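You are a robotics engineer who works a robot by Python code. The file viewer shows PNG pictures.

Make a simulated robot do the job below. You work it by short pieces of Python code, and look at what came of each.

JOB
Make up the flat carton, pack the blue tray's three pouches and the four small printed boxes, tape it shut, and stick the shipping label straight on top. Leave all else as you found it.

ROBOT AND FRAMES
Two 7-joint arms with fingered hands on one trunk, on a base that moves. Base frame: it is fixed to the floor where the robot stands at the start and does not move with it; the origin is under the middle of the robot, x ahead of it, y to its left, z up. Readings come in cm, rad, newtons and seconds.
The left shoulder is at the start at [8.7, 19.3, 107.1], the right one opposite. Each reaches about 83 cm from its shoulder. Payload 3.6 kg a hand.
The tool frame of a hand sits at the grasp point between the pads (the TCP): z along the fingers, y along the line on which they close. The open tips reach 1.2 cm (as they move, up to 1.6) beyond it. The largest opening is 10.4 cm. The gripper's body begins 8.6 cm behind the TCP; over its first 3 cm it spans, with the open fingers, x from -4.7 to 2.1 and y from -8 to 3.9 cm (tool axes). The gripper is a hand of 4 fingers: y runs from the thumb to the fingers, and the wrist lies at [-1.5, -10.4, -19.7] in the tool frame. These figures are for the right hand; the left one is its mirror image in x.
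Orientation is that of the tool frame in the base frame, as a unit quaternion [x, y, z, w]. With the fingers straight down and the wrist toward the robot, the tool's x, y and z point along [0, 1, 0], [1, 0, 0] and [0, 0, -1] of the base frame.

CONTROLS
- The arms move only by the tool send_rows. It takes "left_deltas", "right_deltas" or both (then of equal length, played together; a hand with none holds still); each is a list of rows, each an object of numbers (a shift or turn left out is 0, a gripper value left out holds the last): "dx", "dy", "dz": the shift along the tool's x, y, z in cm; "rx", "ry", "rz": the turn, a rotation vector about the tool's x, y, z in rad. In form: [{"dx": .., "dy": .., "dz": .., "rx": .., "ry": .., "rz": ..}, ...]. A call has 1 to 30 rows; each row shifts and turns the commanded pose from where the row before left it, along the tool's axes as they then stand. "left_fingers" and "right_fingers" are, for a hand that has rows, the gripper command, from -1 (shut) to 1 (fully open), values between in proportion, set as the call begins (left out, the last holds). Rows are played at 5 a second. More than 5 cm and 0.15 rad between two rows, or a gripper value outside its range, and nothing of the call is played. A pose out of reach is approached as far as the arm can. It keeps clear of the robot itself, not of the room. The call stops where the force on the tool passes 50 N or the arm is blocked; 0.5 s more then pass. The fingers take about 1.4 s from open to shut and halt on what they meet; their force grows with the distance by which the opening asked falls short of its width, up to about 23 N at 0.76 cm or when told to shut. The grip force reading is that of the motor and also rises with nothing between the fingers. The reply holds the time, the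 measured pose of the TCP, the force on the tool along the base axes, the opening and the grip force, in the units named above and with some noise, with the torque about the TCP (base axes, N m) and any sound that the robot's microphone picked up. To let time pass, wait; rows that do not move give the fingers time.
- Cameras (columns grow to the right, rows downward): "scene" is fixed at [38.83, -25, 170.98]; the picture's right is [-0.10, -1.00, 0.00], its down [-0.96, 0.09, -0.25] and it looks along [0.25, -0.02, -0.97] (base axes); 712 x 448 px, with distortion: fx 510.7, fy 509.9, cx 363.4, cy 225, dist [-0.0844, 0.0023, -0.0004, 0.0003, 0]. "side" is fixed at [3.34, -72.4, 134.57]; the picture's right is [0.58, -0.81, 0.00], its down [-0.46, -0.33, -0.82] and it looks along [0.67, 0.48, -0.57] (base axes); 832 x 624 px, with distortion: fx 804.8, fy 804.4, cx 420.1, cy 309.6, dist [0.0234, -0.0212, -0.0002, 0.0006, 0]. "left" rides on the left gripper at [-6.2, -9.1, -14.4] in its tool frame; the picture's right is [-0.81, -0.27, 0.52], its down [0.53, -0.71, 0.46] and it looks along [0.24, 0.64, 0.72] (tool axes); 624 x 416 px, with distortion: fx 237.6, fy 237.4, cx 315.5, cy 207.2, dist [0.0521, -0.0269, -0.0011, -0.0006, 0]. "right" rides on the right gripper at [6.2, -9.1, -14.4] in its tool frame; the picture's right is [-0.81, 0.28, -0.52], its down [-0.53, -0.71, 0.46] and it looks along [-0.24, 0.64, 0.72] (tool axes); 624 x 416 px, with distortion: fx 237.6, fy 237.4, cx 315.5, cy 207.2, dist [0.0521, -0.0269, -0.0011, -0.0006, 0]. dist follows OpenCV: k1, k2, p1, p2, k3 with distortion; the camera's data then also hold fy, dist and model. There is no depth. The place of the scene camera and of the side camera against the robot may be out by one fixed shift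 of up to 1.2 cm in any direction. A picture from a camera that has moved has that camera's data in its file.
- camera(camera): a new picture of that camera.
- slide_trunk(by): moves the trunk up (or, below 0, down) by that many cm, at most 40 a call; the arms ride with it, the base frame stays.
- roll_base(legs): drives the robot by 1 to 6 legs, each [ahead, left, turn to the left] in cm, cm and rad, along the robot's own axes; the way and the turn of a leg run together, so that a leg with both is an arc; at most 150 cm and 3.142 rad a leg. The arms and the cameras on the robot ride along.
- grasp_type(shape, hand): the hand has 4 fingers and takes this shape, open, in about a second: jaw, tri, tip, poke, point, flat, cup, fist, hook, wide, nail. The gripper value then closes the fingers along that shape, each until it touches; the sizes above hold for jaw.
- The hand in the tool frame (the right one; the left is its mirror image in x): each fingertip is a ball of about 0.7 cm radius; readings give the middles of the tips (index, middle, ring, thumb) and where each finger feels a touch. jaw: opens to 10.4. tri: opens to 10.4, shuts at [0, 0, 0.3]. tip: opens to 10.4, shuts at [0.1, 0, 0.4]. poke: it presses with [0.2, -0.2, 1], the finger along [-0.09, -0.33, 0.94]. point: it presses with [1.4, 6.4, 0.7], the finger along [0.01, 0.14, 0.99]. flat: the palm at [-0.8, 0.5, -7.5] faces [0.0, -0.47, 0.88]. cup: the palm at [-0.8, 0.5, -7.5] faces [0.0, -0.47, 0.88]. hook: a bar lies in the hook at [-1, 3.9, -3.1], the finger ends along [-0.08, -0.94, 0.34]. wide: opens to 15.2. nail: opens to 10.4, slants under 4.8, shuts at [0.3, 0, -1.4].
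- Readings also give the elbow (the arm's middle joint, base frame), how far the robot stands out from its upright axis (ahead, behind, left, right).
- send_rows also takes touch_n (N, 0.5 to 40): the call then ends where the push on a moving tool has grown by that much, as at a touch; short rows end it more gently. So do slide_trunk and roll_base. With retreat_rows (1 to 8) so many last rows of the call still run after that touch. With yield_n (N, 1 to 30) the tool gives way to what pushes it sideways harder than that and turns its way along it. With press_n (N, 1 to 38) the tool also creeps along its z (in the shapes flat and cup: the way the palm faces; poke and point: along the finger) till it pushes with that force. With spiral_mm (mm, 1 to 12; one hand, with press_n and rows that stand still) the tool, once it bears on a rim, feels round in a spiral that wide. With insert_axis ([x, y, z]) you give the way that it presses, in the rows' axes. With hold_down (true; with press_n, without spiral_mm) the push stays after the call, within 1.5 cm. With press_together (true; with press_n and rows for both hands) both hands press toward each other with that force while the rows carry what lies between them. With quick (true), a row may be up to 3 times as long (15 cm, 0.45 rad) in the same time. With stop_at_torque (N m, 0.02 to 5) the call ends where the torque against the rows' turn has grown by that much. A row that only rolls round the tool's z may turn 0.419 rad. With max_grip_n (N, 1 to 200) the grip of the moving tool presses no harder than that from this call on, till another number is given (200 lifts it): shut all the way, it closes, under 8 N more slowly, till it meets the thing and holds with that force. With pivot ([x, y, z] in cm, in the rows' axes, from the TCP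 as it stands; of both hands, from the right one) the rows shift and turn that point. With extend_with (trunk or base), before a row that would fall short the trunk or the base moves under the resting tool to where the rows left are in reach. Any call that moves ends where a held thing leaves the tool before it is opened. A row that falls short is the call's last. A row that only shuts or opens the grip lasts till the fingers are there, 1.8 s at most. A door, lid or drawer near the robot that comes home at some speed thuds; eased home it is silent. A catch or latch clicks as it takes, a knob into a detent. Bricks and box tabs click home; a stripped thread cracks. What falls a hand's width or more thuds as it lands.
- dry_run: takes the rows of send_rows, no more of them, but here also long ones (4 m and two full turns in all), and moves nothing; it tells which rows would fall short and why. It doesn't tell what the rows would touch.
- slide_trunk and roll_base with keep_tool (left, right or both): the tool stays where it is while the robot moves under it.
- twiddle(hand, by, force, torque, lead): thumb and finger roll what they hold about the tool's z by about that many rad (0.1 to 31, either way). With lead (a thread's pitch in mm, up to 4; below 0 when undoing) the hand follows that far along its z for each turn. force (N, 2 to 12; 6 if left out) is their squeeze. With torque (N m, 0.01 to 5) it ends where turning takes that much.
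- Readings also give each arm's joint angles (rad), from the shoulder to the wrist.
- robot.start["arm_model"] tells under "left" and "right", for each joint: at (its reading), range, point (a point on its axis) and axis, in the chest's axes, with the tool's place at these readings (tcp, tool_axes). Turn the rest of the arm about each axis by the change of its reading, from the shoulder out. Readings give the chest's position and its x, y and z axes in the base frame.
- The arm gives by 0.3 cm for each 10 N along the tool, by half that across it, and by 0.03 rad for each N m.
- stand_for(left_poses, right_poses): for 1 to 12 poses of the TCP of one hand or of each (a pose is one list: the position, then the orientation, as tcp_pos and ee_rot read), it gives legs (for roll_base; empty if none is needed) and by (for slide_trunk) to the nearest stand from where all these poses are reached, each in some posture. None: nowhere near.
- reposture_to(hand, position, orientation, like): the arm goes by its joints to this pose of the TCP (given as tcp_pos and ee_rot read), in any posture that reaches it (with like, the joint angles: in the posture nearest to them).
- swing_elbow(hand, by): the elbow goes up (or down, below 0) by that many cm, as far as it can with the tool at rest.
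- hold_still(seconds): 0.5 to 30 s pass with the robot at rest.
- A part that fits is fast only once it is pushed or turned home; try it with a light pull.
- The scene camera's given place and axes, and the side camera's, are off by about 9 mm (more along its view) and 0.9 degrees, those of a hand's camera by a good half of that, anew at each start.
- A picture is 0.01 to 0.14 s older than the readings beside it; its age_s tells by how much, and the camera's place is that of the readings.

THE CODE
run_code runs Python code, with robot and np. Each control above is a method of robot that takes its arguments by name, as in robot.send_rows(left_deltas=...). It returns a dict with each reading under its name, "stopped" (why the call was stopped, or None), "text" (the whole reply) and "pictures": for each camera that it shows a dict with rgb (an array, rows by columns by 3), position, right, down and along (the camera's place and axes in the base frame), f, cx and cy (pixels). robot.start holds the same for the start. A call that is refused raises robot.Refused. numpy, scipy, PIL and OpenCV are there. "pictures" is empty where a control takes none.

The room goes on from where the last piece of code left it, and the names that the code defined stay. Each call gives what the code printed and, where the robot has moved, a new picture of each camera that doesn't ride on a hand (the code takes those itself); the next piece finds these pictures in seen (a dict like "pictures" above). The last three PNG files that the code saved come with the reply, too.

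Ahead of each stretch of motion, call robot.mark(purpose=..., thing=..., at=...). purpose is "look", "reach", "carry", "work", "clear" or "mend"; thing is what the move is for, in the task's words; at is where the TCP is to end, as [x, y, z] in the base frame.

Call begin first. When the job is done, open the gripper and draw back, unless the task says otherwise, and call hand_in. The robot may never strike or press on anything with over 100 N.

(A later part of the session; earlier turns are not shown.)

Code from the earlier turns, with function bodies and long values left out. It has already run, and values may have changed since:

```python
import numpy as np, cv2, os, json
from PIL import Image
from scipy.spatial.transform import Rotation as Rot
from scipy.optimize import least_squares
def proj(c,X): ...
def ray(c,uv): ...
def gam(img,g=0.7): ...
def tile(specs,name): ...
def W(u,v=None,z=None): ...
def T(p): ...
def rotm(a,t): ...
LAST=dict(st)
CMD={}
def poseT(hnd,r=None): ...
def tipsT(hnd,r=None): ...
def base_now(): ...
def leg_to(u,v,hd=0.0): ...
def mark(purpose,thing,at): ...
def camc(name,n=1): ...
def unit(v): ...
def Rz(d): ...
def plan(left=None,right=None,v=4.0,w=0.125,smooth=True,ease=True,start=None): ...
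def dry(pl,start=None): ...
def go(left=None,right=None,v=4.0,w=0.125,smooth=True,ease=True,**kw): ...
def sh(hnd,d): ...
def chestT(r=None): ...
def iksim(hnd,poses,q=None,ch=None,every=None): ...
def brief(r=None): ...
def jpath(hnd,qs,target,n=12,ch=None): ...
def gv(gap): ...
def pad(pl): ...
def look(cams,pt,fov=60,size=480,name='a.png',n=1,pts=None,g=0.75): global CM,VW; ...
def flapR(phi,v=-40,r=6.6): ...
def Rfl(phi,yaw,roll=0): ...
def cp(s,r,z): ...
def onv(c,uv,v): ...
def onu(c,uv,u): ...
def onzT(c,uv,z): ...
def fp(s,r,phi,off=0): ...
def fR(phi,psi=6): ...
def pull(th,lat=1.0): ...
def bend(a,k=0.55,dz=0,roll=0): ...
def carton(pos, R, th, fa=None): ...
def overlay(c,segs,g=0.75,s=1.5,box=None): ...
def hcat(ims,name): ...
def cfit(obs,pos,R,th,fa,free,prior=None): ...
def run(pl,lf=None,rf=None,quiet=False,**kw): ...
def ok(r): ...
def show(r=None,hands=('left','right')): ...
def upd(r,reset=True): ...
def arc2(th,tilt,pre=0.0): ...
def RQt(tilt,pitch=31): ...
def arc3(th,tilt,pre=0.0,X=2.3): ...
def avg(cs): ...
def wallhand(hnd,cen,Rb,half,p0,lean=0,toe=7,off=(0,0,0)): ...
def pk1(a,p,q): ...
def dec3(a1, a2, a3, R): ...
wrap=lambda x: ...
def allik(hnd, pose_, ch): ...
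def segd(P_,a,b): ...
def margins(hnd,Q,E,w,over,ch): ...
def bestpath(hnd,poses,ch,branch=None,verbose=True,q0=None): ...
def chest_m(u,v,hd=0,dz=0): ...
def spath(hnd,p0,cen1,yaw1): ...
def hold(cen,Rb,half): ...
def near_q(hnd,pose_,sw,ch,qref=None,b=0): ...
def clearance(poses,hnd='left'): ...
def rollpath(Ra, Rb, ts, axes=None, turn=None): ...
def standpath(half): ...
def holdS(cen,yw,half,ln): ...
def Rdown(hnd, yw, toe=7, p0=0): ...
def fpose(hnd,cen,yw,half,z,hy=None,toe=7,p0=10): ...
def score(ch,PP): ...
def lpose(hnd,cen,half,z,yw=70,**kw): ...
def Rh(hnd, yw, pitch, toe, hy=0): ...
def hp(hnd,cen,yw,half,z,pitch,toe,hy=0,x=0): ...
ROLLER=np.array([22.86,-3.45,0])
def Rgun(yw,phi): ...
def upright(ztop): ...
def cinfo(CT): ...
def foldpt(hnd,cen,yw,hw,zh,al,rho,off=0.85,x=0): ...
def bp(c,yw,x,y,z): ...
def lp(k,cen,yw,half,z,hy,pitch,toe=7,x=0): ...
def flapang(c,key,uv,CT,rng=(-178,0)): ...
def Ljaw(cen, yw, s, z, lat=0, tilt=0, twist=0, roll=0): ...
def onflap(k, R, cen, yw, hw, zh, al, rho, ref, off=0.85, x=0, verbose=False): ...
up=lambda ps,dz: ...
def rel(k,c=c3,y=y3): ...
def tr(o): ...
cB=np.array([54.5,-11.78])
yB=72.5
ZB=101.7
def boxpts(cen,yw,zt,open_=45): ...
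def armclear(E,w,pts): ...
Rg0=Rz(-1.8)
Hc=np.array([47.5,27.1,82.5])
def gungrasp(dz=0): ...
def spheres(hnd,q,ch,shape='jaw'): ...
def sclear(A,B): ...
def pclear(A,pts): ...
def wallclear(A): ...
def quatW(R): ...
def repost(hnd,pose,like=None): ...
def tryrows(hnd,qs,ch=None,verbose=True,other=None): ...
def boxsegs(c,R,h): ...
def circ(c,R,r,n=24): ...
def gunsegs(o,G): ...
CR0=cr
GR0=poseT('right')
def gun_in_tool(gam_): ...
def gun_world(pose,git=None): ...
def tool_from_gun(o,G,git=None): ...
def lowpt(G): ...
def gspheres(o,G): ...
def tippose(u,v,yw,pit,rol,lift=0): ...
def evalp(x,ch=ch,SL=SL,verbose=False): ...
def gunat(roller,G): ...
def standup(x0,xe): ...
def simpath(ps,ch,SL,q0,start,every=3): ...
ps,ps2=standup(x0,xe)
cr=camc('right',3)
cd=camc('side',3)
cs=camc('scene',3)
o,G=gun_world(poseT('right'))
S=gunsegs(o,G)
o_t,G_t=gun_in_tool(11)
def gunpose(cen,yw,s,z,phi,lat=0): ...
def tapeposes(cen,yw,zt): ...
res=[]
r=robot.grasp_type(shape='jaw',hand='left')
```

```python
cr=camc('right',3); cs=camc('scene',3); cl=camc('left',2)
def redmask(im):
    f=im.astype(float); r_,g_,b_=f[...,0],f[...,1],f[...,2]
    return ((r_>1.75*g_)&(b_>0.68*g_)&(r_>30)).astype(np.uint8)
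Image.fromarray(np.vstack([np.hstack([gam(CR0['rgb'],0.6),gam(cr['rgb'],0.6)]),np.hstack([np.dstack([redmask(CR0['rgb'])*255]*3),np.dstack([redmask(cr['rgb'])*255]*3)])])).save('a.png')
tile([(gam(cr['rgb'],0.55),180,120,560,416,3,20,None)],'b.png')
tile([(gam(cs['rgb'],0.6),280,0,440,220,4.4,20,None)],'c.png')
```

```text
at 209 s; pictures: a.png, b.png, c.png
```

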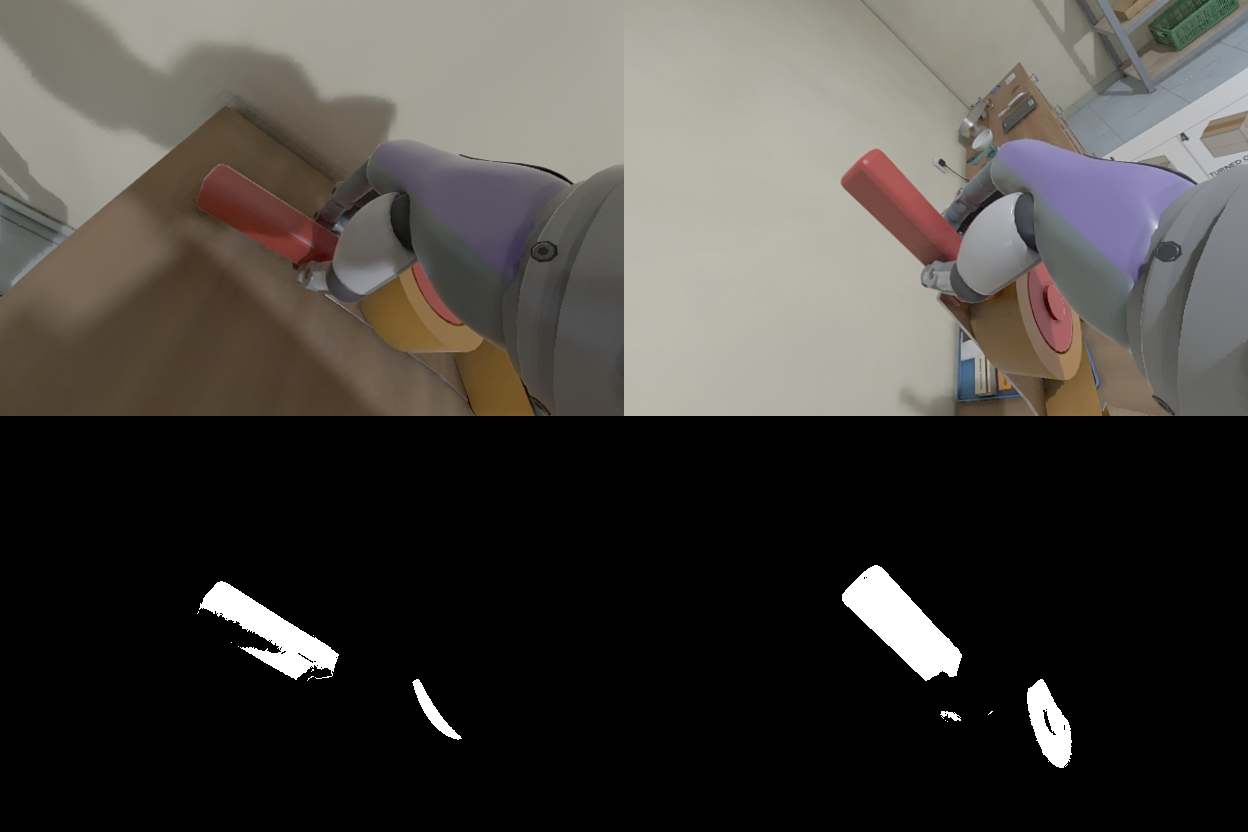

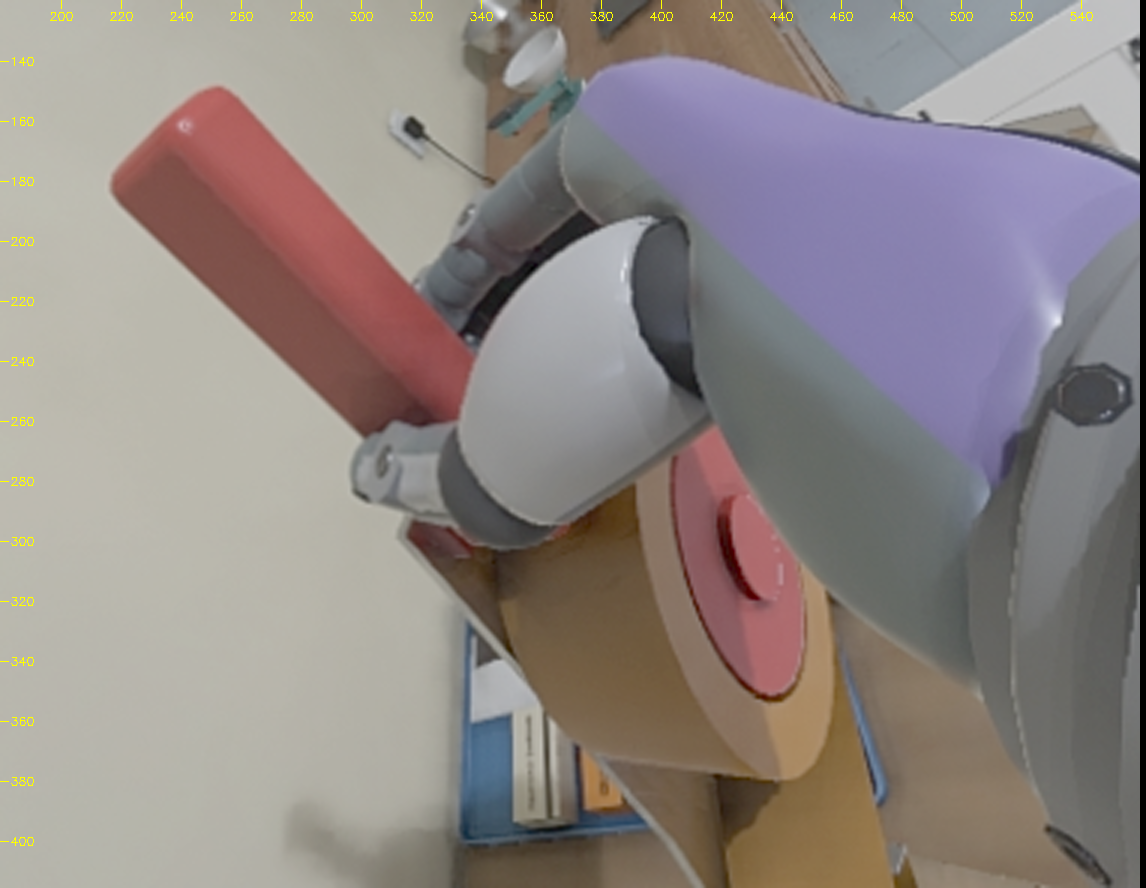

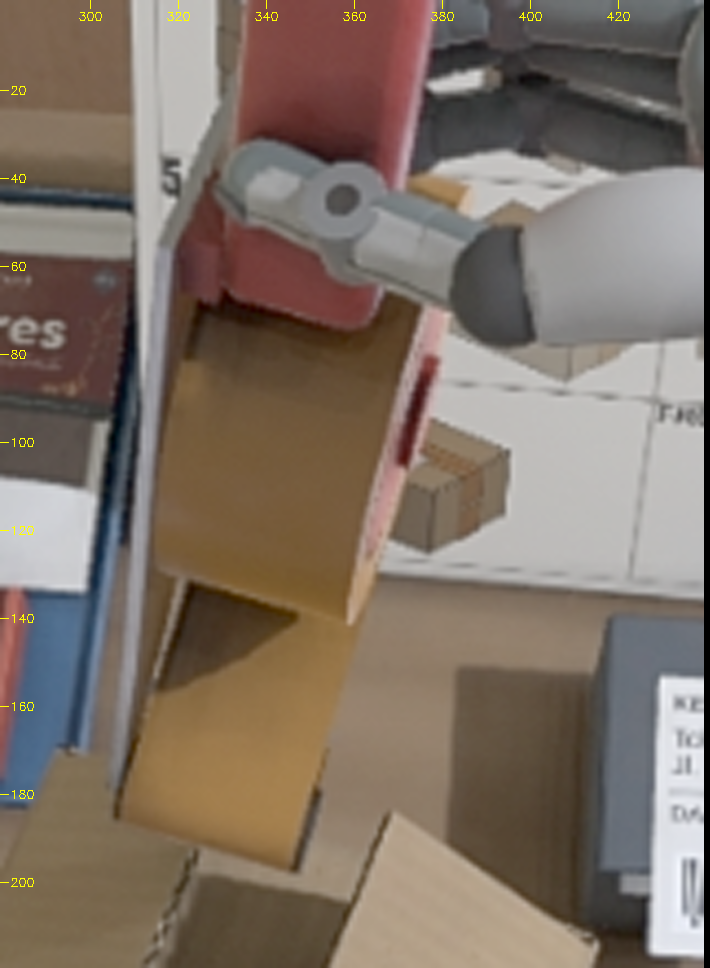

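```python
def redmask(im):
    f=cv2.GaussianBlur(im.astype(np.float32),(0,0),0.6); r_,g_,b_=f[...,0],f[...,1],f[...,2]
    return ((r_>1.52*g_)&(b_>0.72*g_)&(r_>25)).astype(np.uint8)
def gunfeat(c):
    m=cv2.morphologyEx(redmask(c['rgb']),cv2.MORPH_OPEN,np.ones((3,3),np.uint8)); n,lab,st,ce=cv2.connectedComponentsWithStats(m)
    hs=[i for i in range(1,n) if 150<ce[i][0]<345 and 100<ce[i][1]<290 and st[i,4]>150]; ds=[i for i in range(1,n) if 370<ce[i][0]<500 and 240<ce[i][1]<370 and st[i,4]>80]
    hi=max(hs,key=lambda i:st[i,4]); H=cv2.findContours((lab==hi).astype(np.uint8),cv2.RETR_EXTERNAL,cv2.CHAIN_APPROX_NONE)[0][0][:,0].astype(float)
    H=H[(H[:,0]<312)&(H[:,1]<250)][::3]
    D=np.zeros((0,2))
    if ds:
        di=max(ds,key=lambda i:st[i,4]); mm=np.zeros_like(m); pts=np.argwhere(lab==di)[:,::-1]; cv2.fillConvexPoly(mm,cv2.convexHull(pts.astype(np.int32)),1)
        D=cv2.findContours(mm,cv2.RETR_EXTERNAL,cv2.CHAIN_APPROX_NONE)[0][0][:,0].astype(float)
        edge=np.interp(D[:,1],[255,280,305,320,337,352],[414,428,445,458,480,506]); 
        D=D[(D[:,0]<edge-9)&(D[:,1]>276)][::3]
    return H,D
def raysT(c,uv): return np.array([T(unit(np.ravel(ray(c,p)[-1] if isinstance(ray(c,p),tuple) else ray(c,p)))) for p in uv]).reshape(-1,3)
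DIM=dict(hx=6.3,hy=1.1,hz=1.55,rr=0.55,rh=3.7,zh=2.5)
def gunres(cp,RH,RD,o,G,dim):
    c=G.T@(cp-o); dH=RH@G; t=np.linspace(10,24,141); X=c+t[None,:,None]*dH[:,None]
    q=np.abs(X)-(np.array([dim['hx'],dim['hy'],dim['hz']])-dim['rr']); sd=np.linalg.norm(np.maximum(q,0),axis=-1)+np.minimum(q.max(-1),0)-dim['rr']
    r1=sd.min(1)+0.03
    dD=RD@G; X=c+((dim['zh']-c[2])/dD[:,2])[:,None]*dD; r2=(np.hypot(X[:,0]-12.38,X[:,1]-2.65)-dim['rh']+0.05)*0.5
    return np.r_[r1,r2]
def prep(c,pose):
    H,D=gunfeat(c); return pose[1].T@(T(c['position'])-pose[0]),raysT(c,H)@pose[1],raysT(c,D)@pose[1]
F0=prep(CR0,GR0); F1=prep(cr,poseT('right')); print([len(x) for x in F0[1:]+F1[1:]])
o0=GR0[1].T@(Hc-GR0[0]); G0=GR0[1].T@Rg0
def unp(x,o,G): 
    Rr=Rot.from_rotvec(x[3:6]).as_matrix(); piv=np.array([0,-0.17,0.35]); return piv+Rr@(o-piv)+x[:3],Rr@G
def res(x):
    dim=dict(DIM,hx=x[12],hy=x[13],hz=x[14],rh=x[15],zh=x[16],rr=x[17])
    return np.r_[gunres(*F0,*unp(x[:6],o0,G0),dim),gunres(*F1,*unp(x[6:12],o0,G0),dim),x[:3]*1.0,x[3:6]*40,(x[6:9]-x[:3])*[0.7,2,0.7],(x[13]-1.1)*3,(x[16]-2.5)*2,(x[12]-6.3)]
s=least_squares(res,np.r_[np.zeros(6),0,0,0,0,0.2,0.1,6.3,1.1,1.55,3.7,2.5,0.55],loss='soft_l1',f_scale=0.06); x=s.x; print(x[:3],np.degrees(x[3:6]),x[6:9],np.degrees(x[9:12]),x[12:],np.sqrt(np.mean(s.fun**2)))
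DIM.update(hx=x[12],hy=x[13],hz=x[14],rh=x[15],zh=x[16],rr=x[17]); o0,G0=unp(x[:6],o0,G0)
def inhand(c=None,upd_=True):
    global o_t,G_t
    c=c or camc('right',2); F=prep(c,poseT('right'))
    s=least_squares(lambda x:np.r_[gunres(*F,*unp(x,o0,G0),DIM),x[:3]*[0.7,2,0.7],x[3]*1.0],np.r_[0,0,0,0,0.2,0.1],loss='soft_l1',f_scale=0.06); g=unp(s.x,o0,G0)
    print('in hand: shift',s.x[:3].round(2),'turn xyz',np.degrees(s.x[3:]).round(1),'rms %.3f'%np.sqrt(np.mean(s.fun**2)),'n',len(F[1]),len(F[2]),'roller in tool',(g[0]+g[1]@ROLLER).round(2))
    if upd_: o_t,G_t=g
    return g
inhand(cr)
def gunsegs(o,G):
    S=boxsegs(o,G,np.array([DIM['hx'],DIM['hy'],DIM['hz']]))
    for z in(-2.4,2.4): S+=circ(o+G@[22.86,-3.45,z],G,1.2,12)+circ(o+G@[12.38,2.65,z],G,5.35)
    S+=[(o+G@[21.74,-0.92,-2.5],o+G@[21.74,-0.92,2.5])]
    return S
S=gunsegs(*gun_world(poseT('right')))
Image.fromarray(np.hstack([overlay(cr,S,g=0.6,s=2.5,box=(180,100,520,416)),overlay(cs,S,g=0.6,s=3.6,box=(280,0,440,220))[:790]])).save('c.png')
```

```text
[98, 16, 59, 39]
[ 0.01 -0.02 -0.35] [-0.01 -0.01  0.01] [ 0.05 -0.03 -0.3 ] [ 1.28 10.69  9.37] [ 6.77  0.05  3.95  3.6   2.52 -0.46] 0.21531832197790218
in hand: shift [ 0.05 -0.19  0.07] turn xyz [-0.4 10.7  7.7] rms 0.041 n 59 39 roller in tool [-19.49  -6.34   3.56]
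at 209 s; pictures: c.png
```

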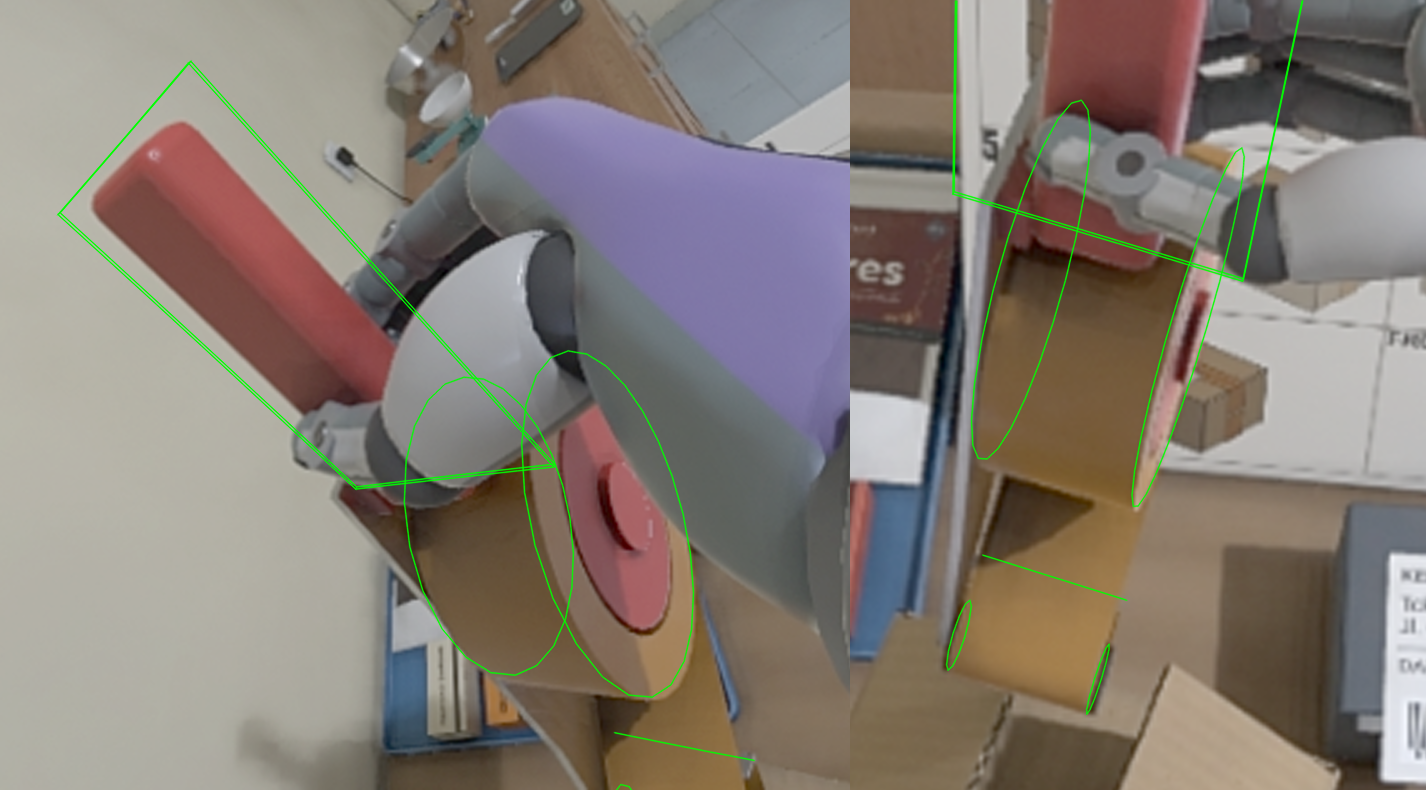

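```python
oA,GA=o_t.copy(),G_t.copy()
def res(x):
    dim=dict(DIM,hx=x[0],hy=1.1,hz=x[1],rr=x[2]); o,G=unp(x[3:9],oA,GA)
    return np.r_[gunres(*F1,o,G,dim),((o+G@ROLLER)-(oA+GA@ROLLER))*3,x[6]*20,(x[2]-0.5)*0.5]
s=least_squares(res,np.r_[6.3,1.6,0.5,np.zeros(6)],loss='soft_l1',f_scale=0.06); x=s.x; print(x[:3],x[3:6],np.degrees(x[6:]),np.sqrt(np.mean(s.fun**2)))
DIM.update(hx=x[0],hy=1.1,hz=x[1],rr=x[2]); oA,GA=unp(x[3:9],oA,GA)
# re-base the prior so that the pivot stays at the thumb
Rr=G0@GA.T; piv=np.array([0,-0.17,0.35]); o0=piv+Rr@(oA-piv); print(o0)
inhand(cr)
cd=camc('side',2); cs=camc('scene',3)
obs=[(cs,'An1',(298,369)),(cs,'An0',(368.5,184.5)),(cs,'Cn0',(257,351)),(cs,'c2n',(220,337)),(cs,'c1n',(349,388)),(cs,'c0n',(416,213)),(cd,'c0f',(432,298)),(cd,'Af0',(428,363)),(cd,'Af1',(203,440))]
tile([(gam(cs['rgb'],0.55),205,155,430,400,3.4,20,None)],'a.png')
```

```text
[6.42 1.7  0.54] [-0.07  0.25  0.13] [-0.02 -0.36  0.8 ] 0.023762127615641938
[ 2.41  0.1  -0.27]
in hand: shift [ 0.   -0.02  0.01] turn xyz [ 0.2 10.3  8.8] rms 0.019 n 59 39 roller in tool [-19.46  -6.53   3.48]
at 209 s; pictures: a.png
```

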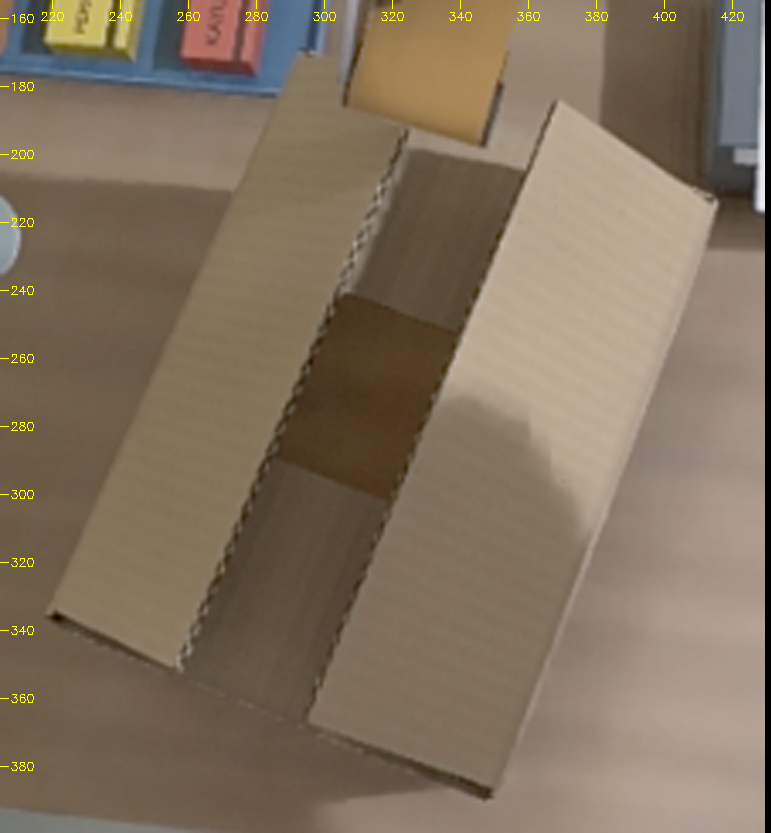

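```python
def boxfrom(c,uvs,z):
    P=np.array([onzT(c,uv,z) for uv in uvs]); cen=P.mean(0)[:2]; d=(P[1]+P[2]-P[0]-P[3])/2; e=(P[2]+P[3]-P[0]-P[1])/2
    yw=np.degrees(np.arctan2(-d[0],d[1])); y2_=np.degrees(np.arctan2(e[1],e[0])); print('centre',cen.round(2),'yaw %.1f (ends %.1f)'%(yw,y2_),'L %.2f W %.2f'%(np.linalg.norm(d),np.linalg.norm(e))); return cen,yw
cB,yB=boxfrom(cs,[(415.5,214),(349.5,389.5),(218.5,336.5),(294,169.5)],101.7)
for uv in((257,351.5),(295.5,367),(368.5,184)):
    print([((onzT(cs,uv,z)-[cB[0],cB[1],ZB])@Rz(yB)).round(1).tolist() for z in(107.5,)])
BX=boxpts(cB,yB,ZB,46); BXf=np.vstack([BX]+[[bp(cB,yB,x,s,z) for x in(9.15,-9.15) for s in np.linspace(-12.6,12.6,5) for z in(82,88,95)]])
ch=chestT(); ql=np.array(LAST['left_joint angles']); qr=np.array(LAST['right_joint angles'])
preL=Ljaw(cB,yB,8.3,ZB+6.5,0,8); hiL=Ljaw(cB,yB,9,ZB+14,1,8)
qh=near_q('left',hiL,72,ch)[0]; print(qh)
psL=jpath('left',[ql,qh],hiL,n=12)+[preL]
psR=[gunpose(cB,yB,-16,112,-8),gunpose(cB,yB,-17.5,106,-13),gunpose(cB,yB,-17,ZB-5.2,-15)]
pl=pad({**plan(left=psL,v=4.5,w=0.14),**plan(right=psR,v=2.2,w=0.08)}); print(len(pl['left']))
oL=iksim('left',pl['left']); oR=iksim('right',pl['right'])
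for i in range(0,len(oL),2):
    A=spheres('left',oL[i][0],ch); B=np.vstack([spheres('right',oR[i][0],ch),gspheres(*gun_world(pl['right'][i]))])
    print(i,oL[i][0].round(2),'e%.1f'%oL[i][1],pl['left'][i][0].round(0),'|',oR[i][0].round(2),'e%.1f'%oR[i][1],'LR %.1f wall %.1f box %.1f %.1f'%(sclear(A,B),wallclear(A),pclear(A,BX),pclear(B,BX)))
d=dry(pl)
```

```text
centre [ 54.63 -10.94] yaw 72.5 (ends 72.7) L 25.10 W 18.44
[[2.5, 12.1, 5.8]]
[[-2.5, 12.1, 5.8]]
[[-2.3, -12.4, 5.8]]
[ 1.62  0.67 -1.17  1.63  1.95 -1.43 -1.05]
21
0 [ 0.66 -0.06 -0.04  2.07  1.89 -0.64  0.33] e0.0 [ 42. -11. 143.] | [ 1.29  0.27 -0.39  1.3   0.93 -0.86  1.28] e0.0 LR 17.7 wall 29.1 box 9.7 3.7
2 [ 0.76 -0.03 -0.13  2.03  1.86 -0.76  0.22] e0.0 [ 41. -16. 142.] | [ 1.36  0.26 -0.4   1.13  0.95 -0.77  1.14] e0.0 LR 17.4 wall 29.6 box 9.4 3.8
4 [ 0.84  0.01 -0.21  1.98  1.83 -0.88  0.09] e0.0 [ 39. -20. 140.] | [ 1.38  0.23 -0.39  0.94  1.05 -0.73  0.99] e0.0 LR 15.6 wall 28.6 box 9.1 3.5
6 [ 0.91  0.04 -0.28  1.94  1.8  -1.01 -0.03] e0.0 [ 39. -24. 137.] | [ 1.36  0.21 -0.37  0.86  1.12 -0.69  0.9 ] e0.0 LR 13.2 wall 27.5 box 9.3 4.0
8 [ 0.98  0.08 -0.35  1.89  1.77 -1.13 -0.17] e0.0 [ 39. -25. 133.] | [ 1.3   0.2  -0.36  0.81  1.18 -0.64  0.79] e0.0 LR 11.3 wall 26.2 box 9.8 5.1
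10 [ 1.05  0.13 -0.42  1.84  1.74 -1.26 -0.31] e0.0 [ 39. -25. 129.] | [ 1.26  0.17 -0.33  0.74  1.26 -0.6   0.65] e0.0 LR 9.8 wall 24.7 box 10.4 7.2
12 [ 1.11  0.19 -0.48  1.79  1.71 -1.4  -0.46] e0.0 [ 40. -24. 124.] | [ 1.26  0.17 -0.32  0.72  1.28 -0.6   0.62] e0.0 LR 6.5 wall 22.9 box 11.4 7.7
14 [ 1.18  0.27 -0.54  1.74  1.68 -1.54 -0.62] e0.0 [ 42. -20. 120.] | [ 1.26  0.17 -0.32  0.72  1.28 -0.6   0.62] e0.0 LR 5.8 wall 20.7 box 9.8 7.7
16 [ 1.26  0.37 -0.61  1.68  1.66 -1.68 -0.81] e0.0 [ 45. -13. 117.] | [ 1.26  0.17 -0.32  0.72  1.28 -0.6   0.62] e0.0 LR 9.2 wall 17.7 box 7.5 7.7
18 [ 1.32  0.51 -0.74  1.63  1.67 -1.7  -1.  ] e0.0 [ 47.  -7. 114.] | [ 1.26  0.17 -0.32  0.72  1.28 -0.6   0.62] e0.0 LR 14.5 wall 14.1 box 5.6 7.7
20 [ 1.22  0.51 -0.79  1.63  1.59 -1.61 -1.06] e0.0 [ 47.  -8. 108.] | [ 1.26  0.17 -0.32  0.72  1.28 -0.6   0.62] e0.0 LR 14.6 wall 14.4 box 1.1 7.7
every row is in reach
at 209 s; pictures: scene, side
```

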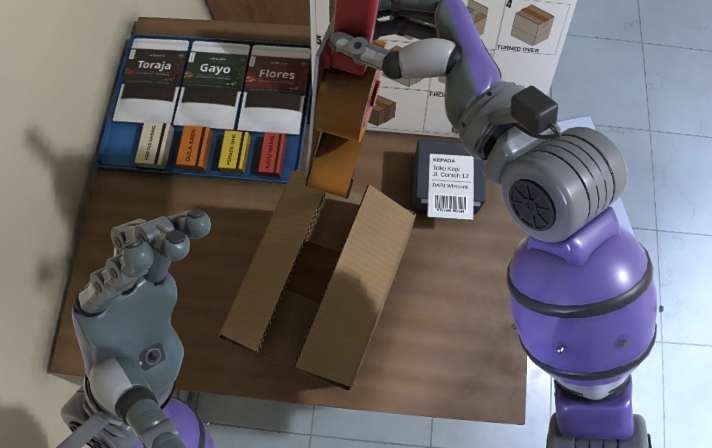

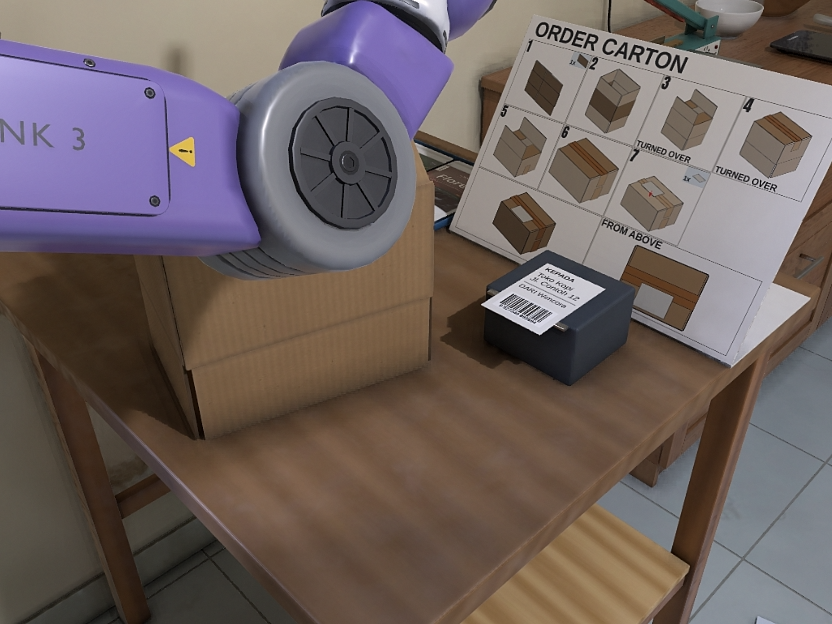

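```python
n=len(psL)-1; p0=CMD['left'][0]
psL2=[(0.25*p+0.75*(p0+(hiL[0]-p0)*(i+1)/n),R) for i,(p,R) in enumerate(psL[:-1])]+[preL]
pl=pad({**plan(left=psL2,v=4.5,w=0.14),**plan(right=psR,v=2.0,w=0.08)}); oL=iksim('left',pl['left']); print(len(oL),oL[-1][0].round(2),max(x[1] for x in oL),min(wallclear(spheres('left',x[0],ch)) for x in oL),[round(pclear(spheres('left',x[0],ch),BX),1) for x in oL[-5:]])
d=dry(pl)
if 'every row is in reach' in d['text']:
    mark('reach','long flaps of the carton',preL[0])
    r=run(pl,lf=1); inhand()
    cs=camc('scene',3); cd=camc('side',3); cl=camc('left',3)
    look([cs,cd,cl],bp(cB,yB,0,-12,ZB),fov=[30,26,75],size=620,name='c.png',g=0.6)
    S=gunsegs(*gun_world(poseT('right')))
    Image.fromarray(np.hstack([overlay(v,S,g=1,s=1) for v in VW])).save('c.png')
```

```text
20 [ 1.23  0.51 -0.8   1.63  1.6  -1.6  -1.06] 7.191082940817592e-08 13.938610656297076 [np.float64(9.1), np.float64(8.4), np.float64(5.9), np.float64(2.1), np.float64(1.1)]
every row is in reach
t 213.1 
L p [ 46.67  -8.43 107.96] y [-0.3  -0.95  0.  ] z [ 0.13 -0.04 -0.99] F [ 0.5 -0.1  0. ] M [-0.01 -0.03  0.04] gap 9.81 0.0 elb [ 27.  17. 116.] q [ 1.19  0.49 -0.75  1.63  1.57 -1.64 -1.06] touch 
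R p [ 79.21 -18.54 115.64] y [ 0.95 -0.29 -0.11] z [ 0.26  0.95 -0.18] F [ 0.2  0.1 -4. ] M [-0.02  0.04  0.01] gap 1.09 22.3 elb [ 35. -38. 117.] q [ 1.25  0.16 -0.3   0.72  1.26 -0.61  0.62] touch [[0.85, 0.92, 0.36], [-1.0, 0.69, 0.34], [-2.81, 0.57, -0.01], [0.1, -1.35, 0.38]]
in hand: shift [ 0.04 -0.04  0.23] turn xyz [ 1.9 11.7  5.2] rms 0.035 n 61 35 roller in tool [-19.71  -5.34   4.11]
at 213 s; pictures: scene, side, c.png
```

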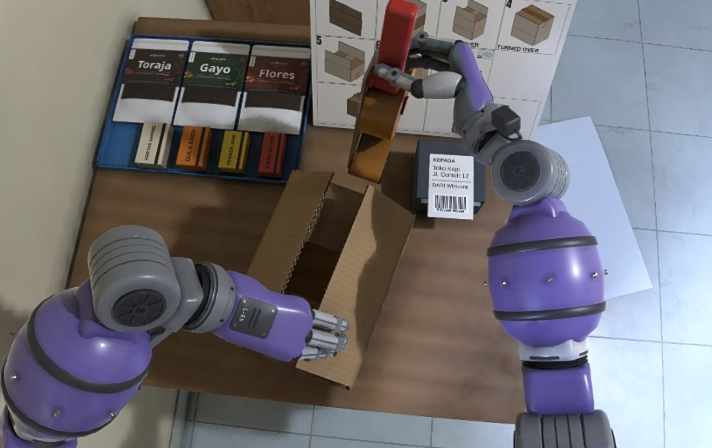

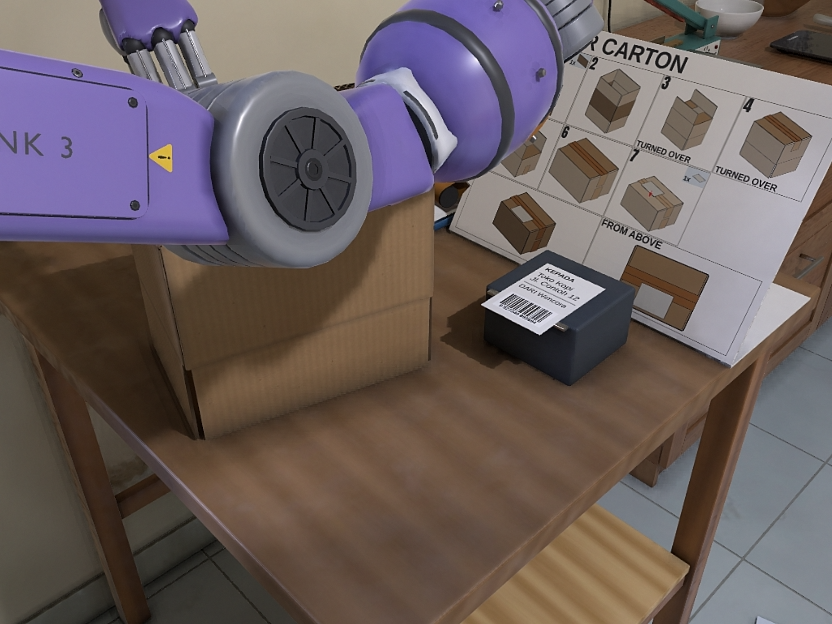

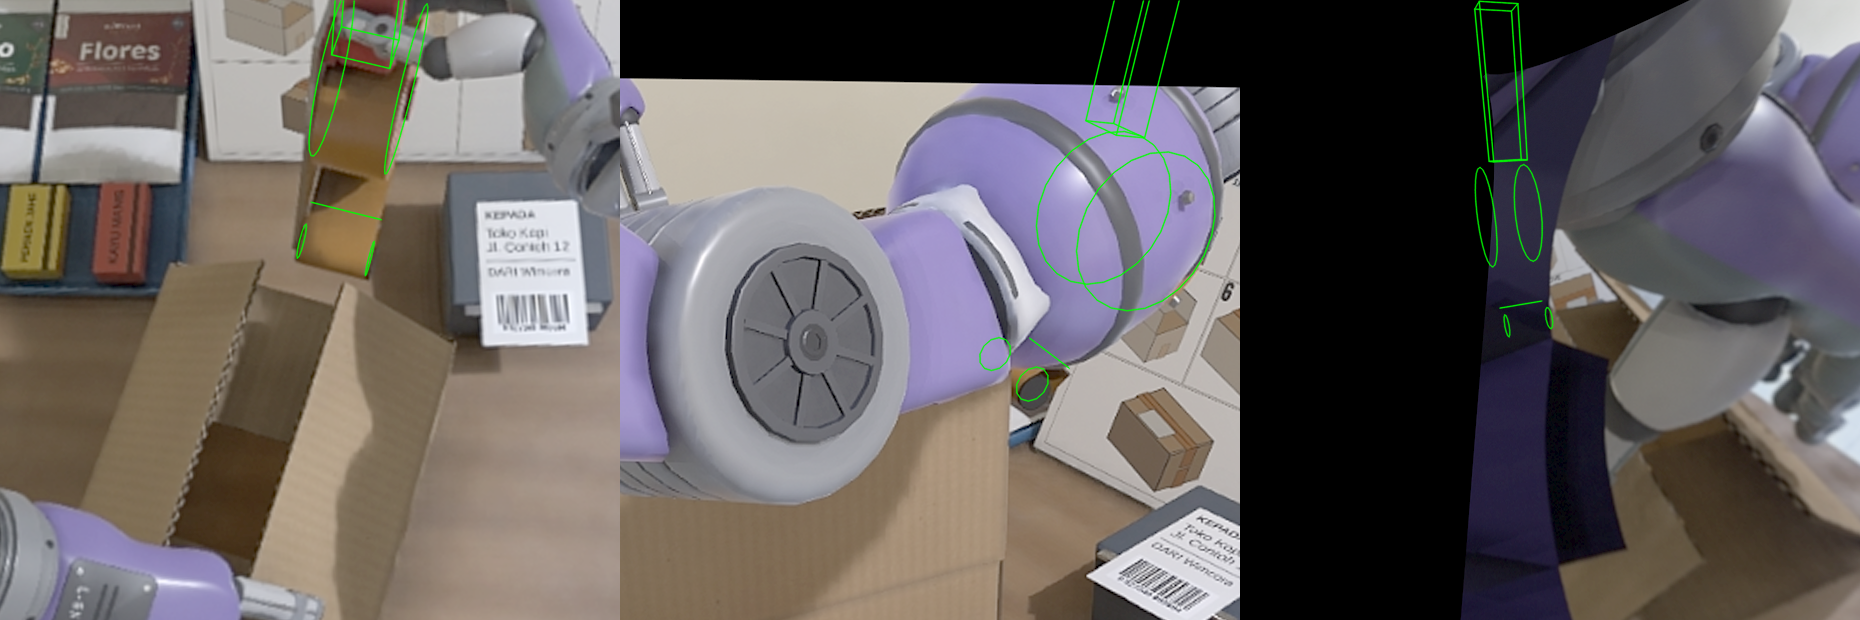

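```python
hL=Ljaw(cB,yB,8.3,ZB+0.9,0,7)
mark('work','long flaps of the carton',hL[0])
r=ok(go(left=[Ljaw(cB,yB,8.3,ZB+3.9,0,8)],v=1.5,ease=False,quiet=True)); brief()
pl=plan(left=[hL],v=0.6); pl['left']+=[hL]*2
r=run(pl,lf=gv(7.4)); print(((tipsT('left')-[cB[0],cB[1],ZB])@Rz(yB)).round(2))
```

```text
t 214.0 FL [0.8 0.7 3.2] FR [ 0.1  0.4 -4.3] L [[-0.67, 5.41, 0.82], None, None, [-0.12, -5.52, 0.59]] R [[0.82, 0.77, 0.47], [-0.99, 0.62, 0.42], [-2.74, 0.59, 0.04], [-0.04, -1.47, 0.3]] None []
  off left [-0.01  0.02  0.57] 0.008
t 216.3 
L p [ 46.7   -8.42 103.17] y [-0.3  -0.95  0.01] z [ 0.12 -0.04 -0.99] F [-0.6  0.8 13.5] M [-0.16  0.08  0.09] gap 5.73 10.9 elb [ 26.  16. 114.] q [ 1.11  0.48 -0.78  1.59  1.52 -1.58 -1.14] touch [[-0.86, 4.27, 1.19], None, None, [-0.27, -3.45, 1.39]]
[[-3.87  8.74  0.9 ]
 [-3.8   7.16  1.21]
 [-4.53  5.61  1.84]
 [ 3.03  8.13  1.11]]
at 216 s; pictures: scene, side
```

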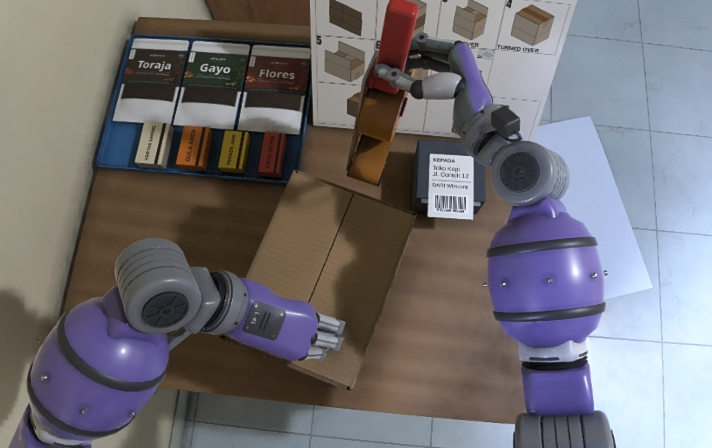

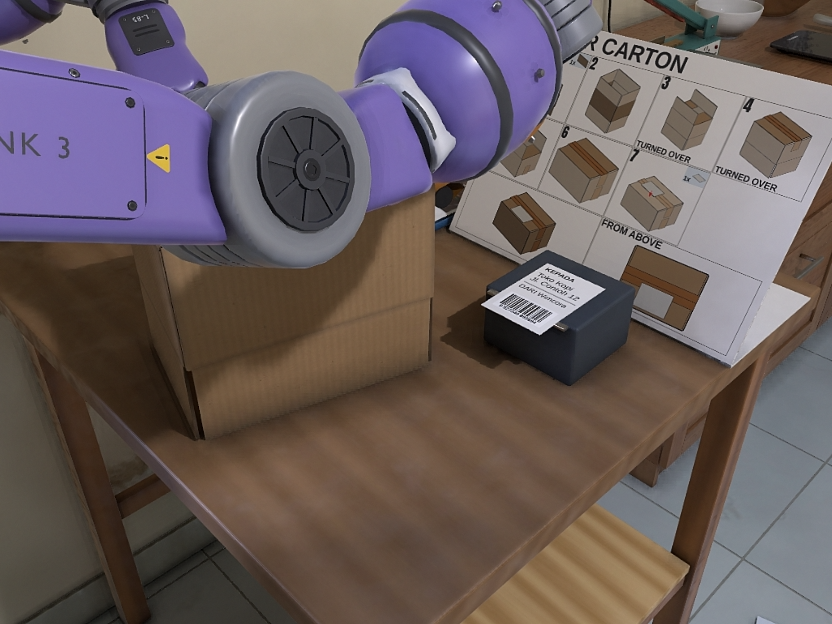

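```python
cs=camc('scene',3)
tile([(gam(cs['rgb'],0.55),240,110,440,330,4.2,20,None)],'a.png')
def rollerB(c=None,y=None):
    c=cB if c is None else c; y=yB if y is None else y
    o,G=gun_world(poseT('right')); p=(o+G@ROLLER-[c[0],c[1],ZB])@Rz(y); Gb=Rz(y).T@G
    print('roller x,s,z',p.round(2),'phi %.1f'%np.degrees(np.arctan2(-Gb[1,0],-Gb[2,0])),'axis yaw %.1f tilt %.1f'%(np.degrees(np.arctan2(-Gb[1,2],-Gb[0,2])),np.degrees(np.arcsin(Gb[2,2]))))
    return p
inhand(); rollerB()
def seamline(c,z,s0,s1):
    im=cv2.cvtColor(c['rgb'],cv2.COLOR_RGB2GRAY).astype(np.float32); xs=np.arange(-2,2.01,0.05); out=[]
    for s_ in np.arange(s0,s1,0.5):
        uv=proj(c,W(np.array([bp(cB,yB,x,s_,z) for x in xs]))).astype(np.float32); pr=cv2.remap(im,uv[None,:,0],uv[None,:,1],cv2.INTER_CUBIC)[0]
        d=cv2.GaussianBlur(pr[None],(0,0),8)[0]-pr; i=d.argmax(); w_=np.clip(d[max(i-5,0):i+6],0,None); out.append((s_,(xs[max(i-5,0):i+6]*w_).sum()/w_.sum()))
    out=np.array(out); k=np.polyfit(out[:,0],out[:,1],1); print('seam x0 %.2f slope %.2f deg rms %.2f'%(k[1],np.degrees(k[0]),np.std(out[:,1]-np.polyval(k,out[:,0])))); return k
seamline(cs,101.9,-11.5,4)
```

```text
in hand: shift [ 0.09 -0.02  0.06] turn xyz [ 2.8 11.8  6.6] rms 0.037 n 62 36 roller in tool [-19.53  -5.82   3.87]
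roller x,s,z [  0.3  -17.56  -5.4 ] phi -13.2 axis yaw 2.3 tilt -1.9
seam x0 0.20 slope -0.13 deg rms 0.01
at 217 s; pictures: a.png
```

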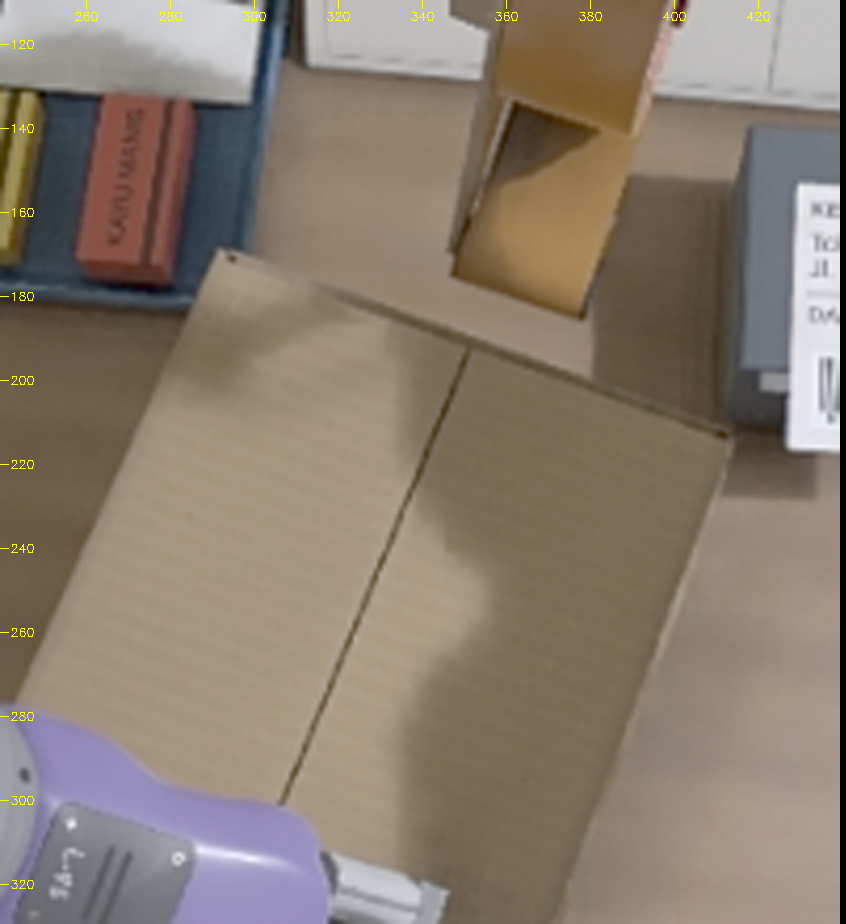

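```python
cB=cB+(Rz(yB)@[0.2,0,0])[:2]; yB=yB+0.1
print([((onzT(cs,uv,96.0)-[cB[0],cB[1],ZB])@Rz(yB)).round(2).tolist() for uv in((347,175),(378,185.5))])
ps=[gunpose(cB,yB,-15.2,ZB-5.8,-16),gunpose(cB,yB,-12.8,ZB-5.8,-16)]
mark('work','tape',ps[-1][0])
pl=plan(right=ps,v=0.6); pl['right']+=[ps[-1]]*3; pl['left']=[sh('left',[0,0,-0.2])]*len(pl['right'])
r=run(pl); inhand(); rollerB()
cs=camc('scene',3); cd=camc('side',3)
tile([(gam(cs['rgb'],0.55),280,90,440,230,5,20,None),(gam(cd['rgb'],0.6),400,150,480,250,7,20,None)],'a.png')
```

```text
[[2.59, -16.41, -5.7], [-2.45, -16.51, -5.7]]
  off left [ 0.18 -0.18  0.72] 0.013
t 219.1 
R p [ 75.41 -17.21 114.63] y [ 0.93 -0.33 -0.15] z [ 0.29  0.93 -0.21] F [ 0.6 -0.1 -4.2] M [-0.02 -0.09  0.01] gap 1.22 23.7 elb [ 33. -40. 113.] q [ 1.1   0.24 -0.4   1.1   0.94 -0.64  1.11] touch [[0.42, 0.76, 0.25], [-1.07, 0.7, 0.43], [-2.8, 0.72, -0.02], [-0.22, -1.43, 0.31]]
L p [ 46.89  -8.63 103.12] y [-0.3  -0.95  0.01] z [ 0.12 -0.05 -0.99] F [-0.   0.7 15.9] M [-0.11  0.15 -0.03] gap 6.66 0.2 elb [ 26.  17. 113.] q [ 1.11  0.48 -0.78  1.59  1.52 -1.57 -1.15] touch [[-0.86, 4.19, 1.23], None, None, [-0.3, -4.41, 1.27]]
in hand: shift [-0.02 -0.11  0.05] turn xyz [ 2.1 13.   3.5] rms 0.039 n 61 32 roller in tool [-19.83  -4.83   4.38]
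roller x,s,z [  0.35 -13.89  -6.42] phi -12.5 axis yaw -0.6 tilt -1.3
at 219 s; pictures: scene, side, a.png
```

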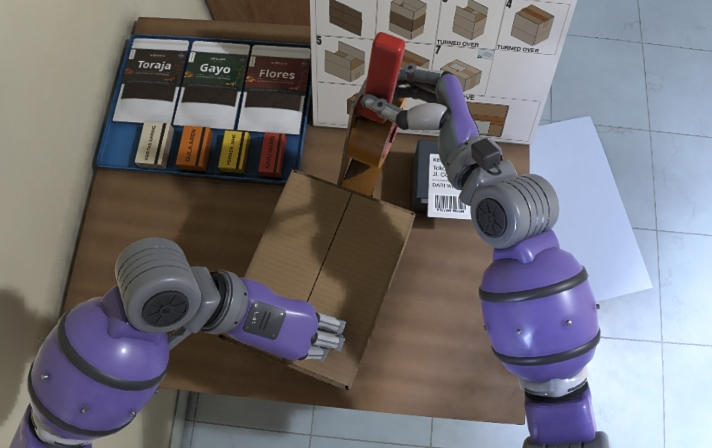

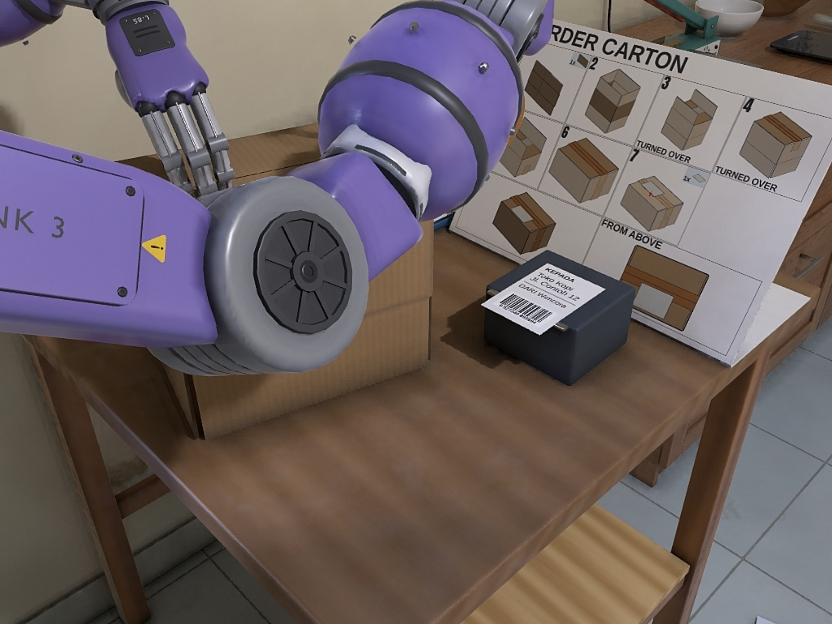

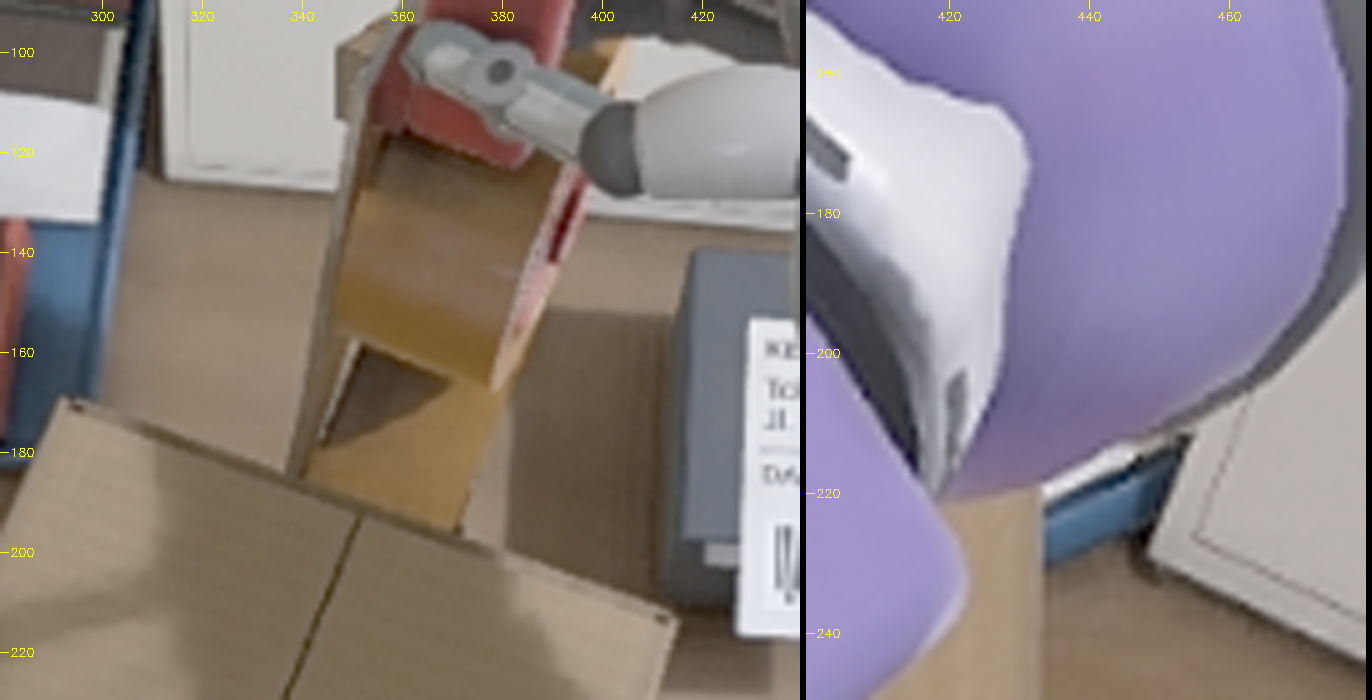

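```python
def Mz(): 
    o,G=gun_world(poseT('right')); return float(T(LAST['right_moment'])@G[:,2]*100)
def st(tag=''):
    F=T(LAST.get('right_mean force',LAST['right_force']))@Rz(yB); FLl=T(LAST.get('left_mean force',LAST['left_force']))@Rz(yB)
    print(tag,'t',LAST['clock'],'FR(x,s,z)',F.round(2),'M about gz %.0f'%Mz(),'FL',FLl.round(1),'touch',LAST.get('right_touch'),[l for l in LAST['text'].split('\n') if 'sound' in l or 'hear' in l or 'click' in l])
Xb=Rz(yB)[:,0]
def turned(deg,d=(0,0,0)): return (CMD['right'][0]+Rz(yB)@np.array(d,float),rotm(Xb,np.radians(deg))@CMD['right'][1])
# positive turn about X swings the roller toward the box (leading side)
print((rotm(Xb,0.1)@[0,0,-1.])@Rz(yB))
p=turned(9,(0,0,0.3)); pl={'right':plan(right=[p],w=0.04)['right']+[p]*3}
r=run(pl,quiet=True); st(); inhand(); rollerB()
```

```text
[-0.   0.1 -1. ]
 t 221.0 FR(x,s,z) [-0.18 -1.64 -4.14] M about gz 36 FL [ 0.5  0.5 15.7] touch [[0.56, 0.67, 0.38], [-1.09, 0.97, 0.42], [-2.8, 1.13, -0.04], [-0.24, -1.51, 0.31]] []
in hand: shift [-0.04 -0.08  0.07] turn xyz [-0.1 15.  -6. ] rms 0.039 n 63 21 roller in tool [-20.13  -1.36   5.3 ]
roller x,s,z [  0.91 -14.21  -6.21] phi -11.5 axis yaw -2.1 tilt -2.6
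at 221 s; pictures: scene, side
```

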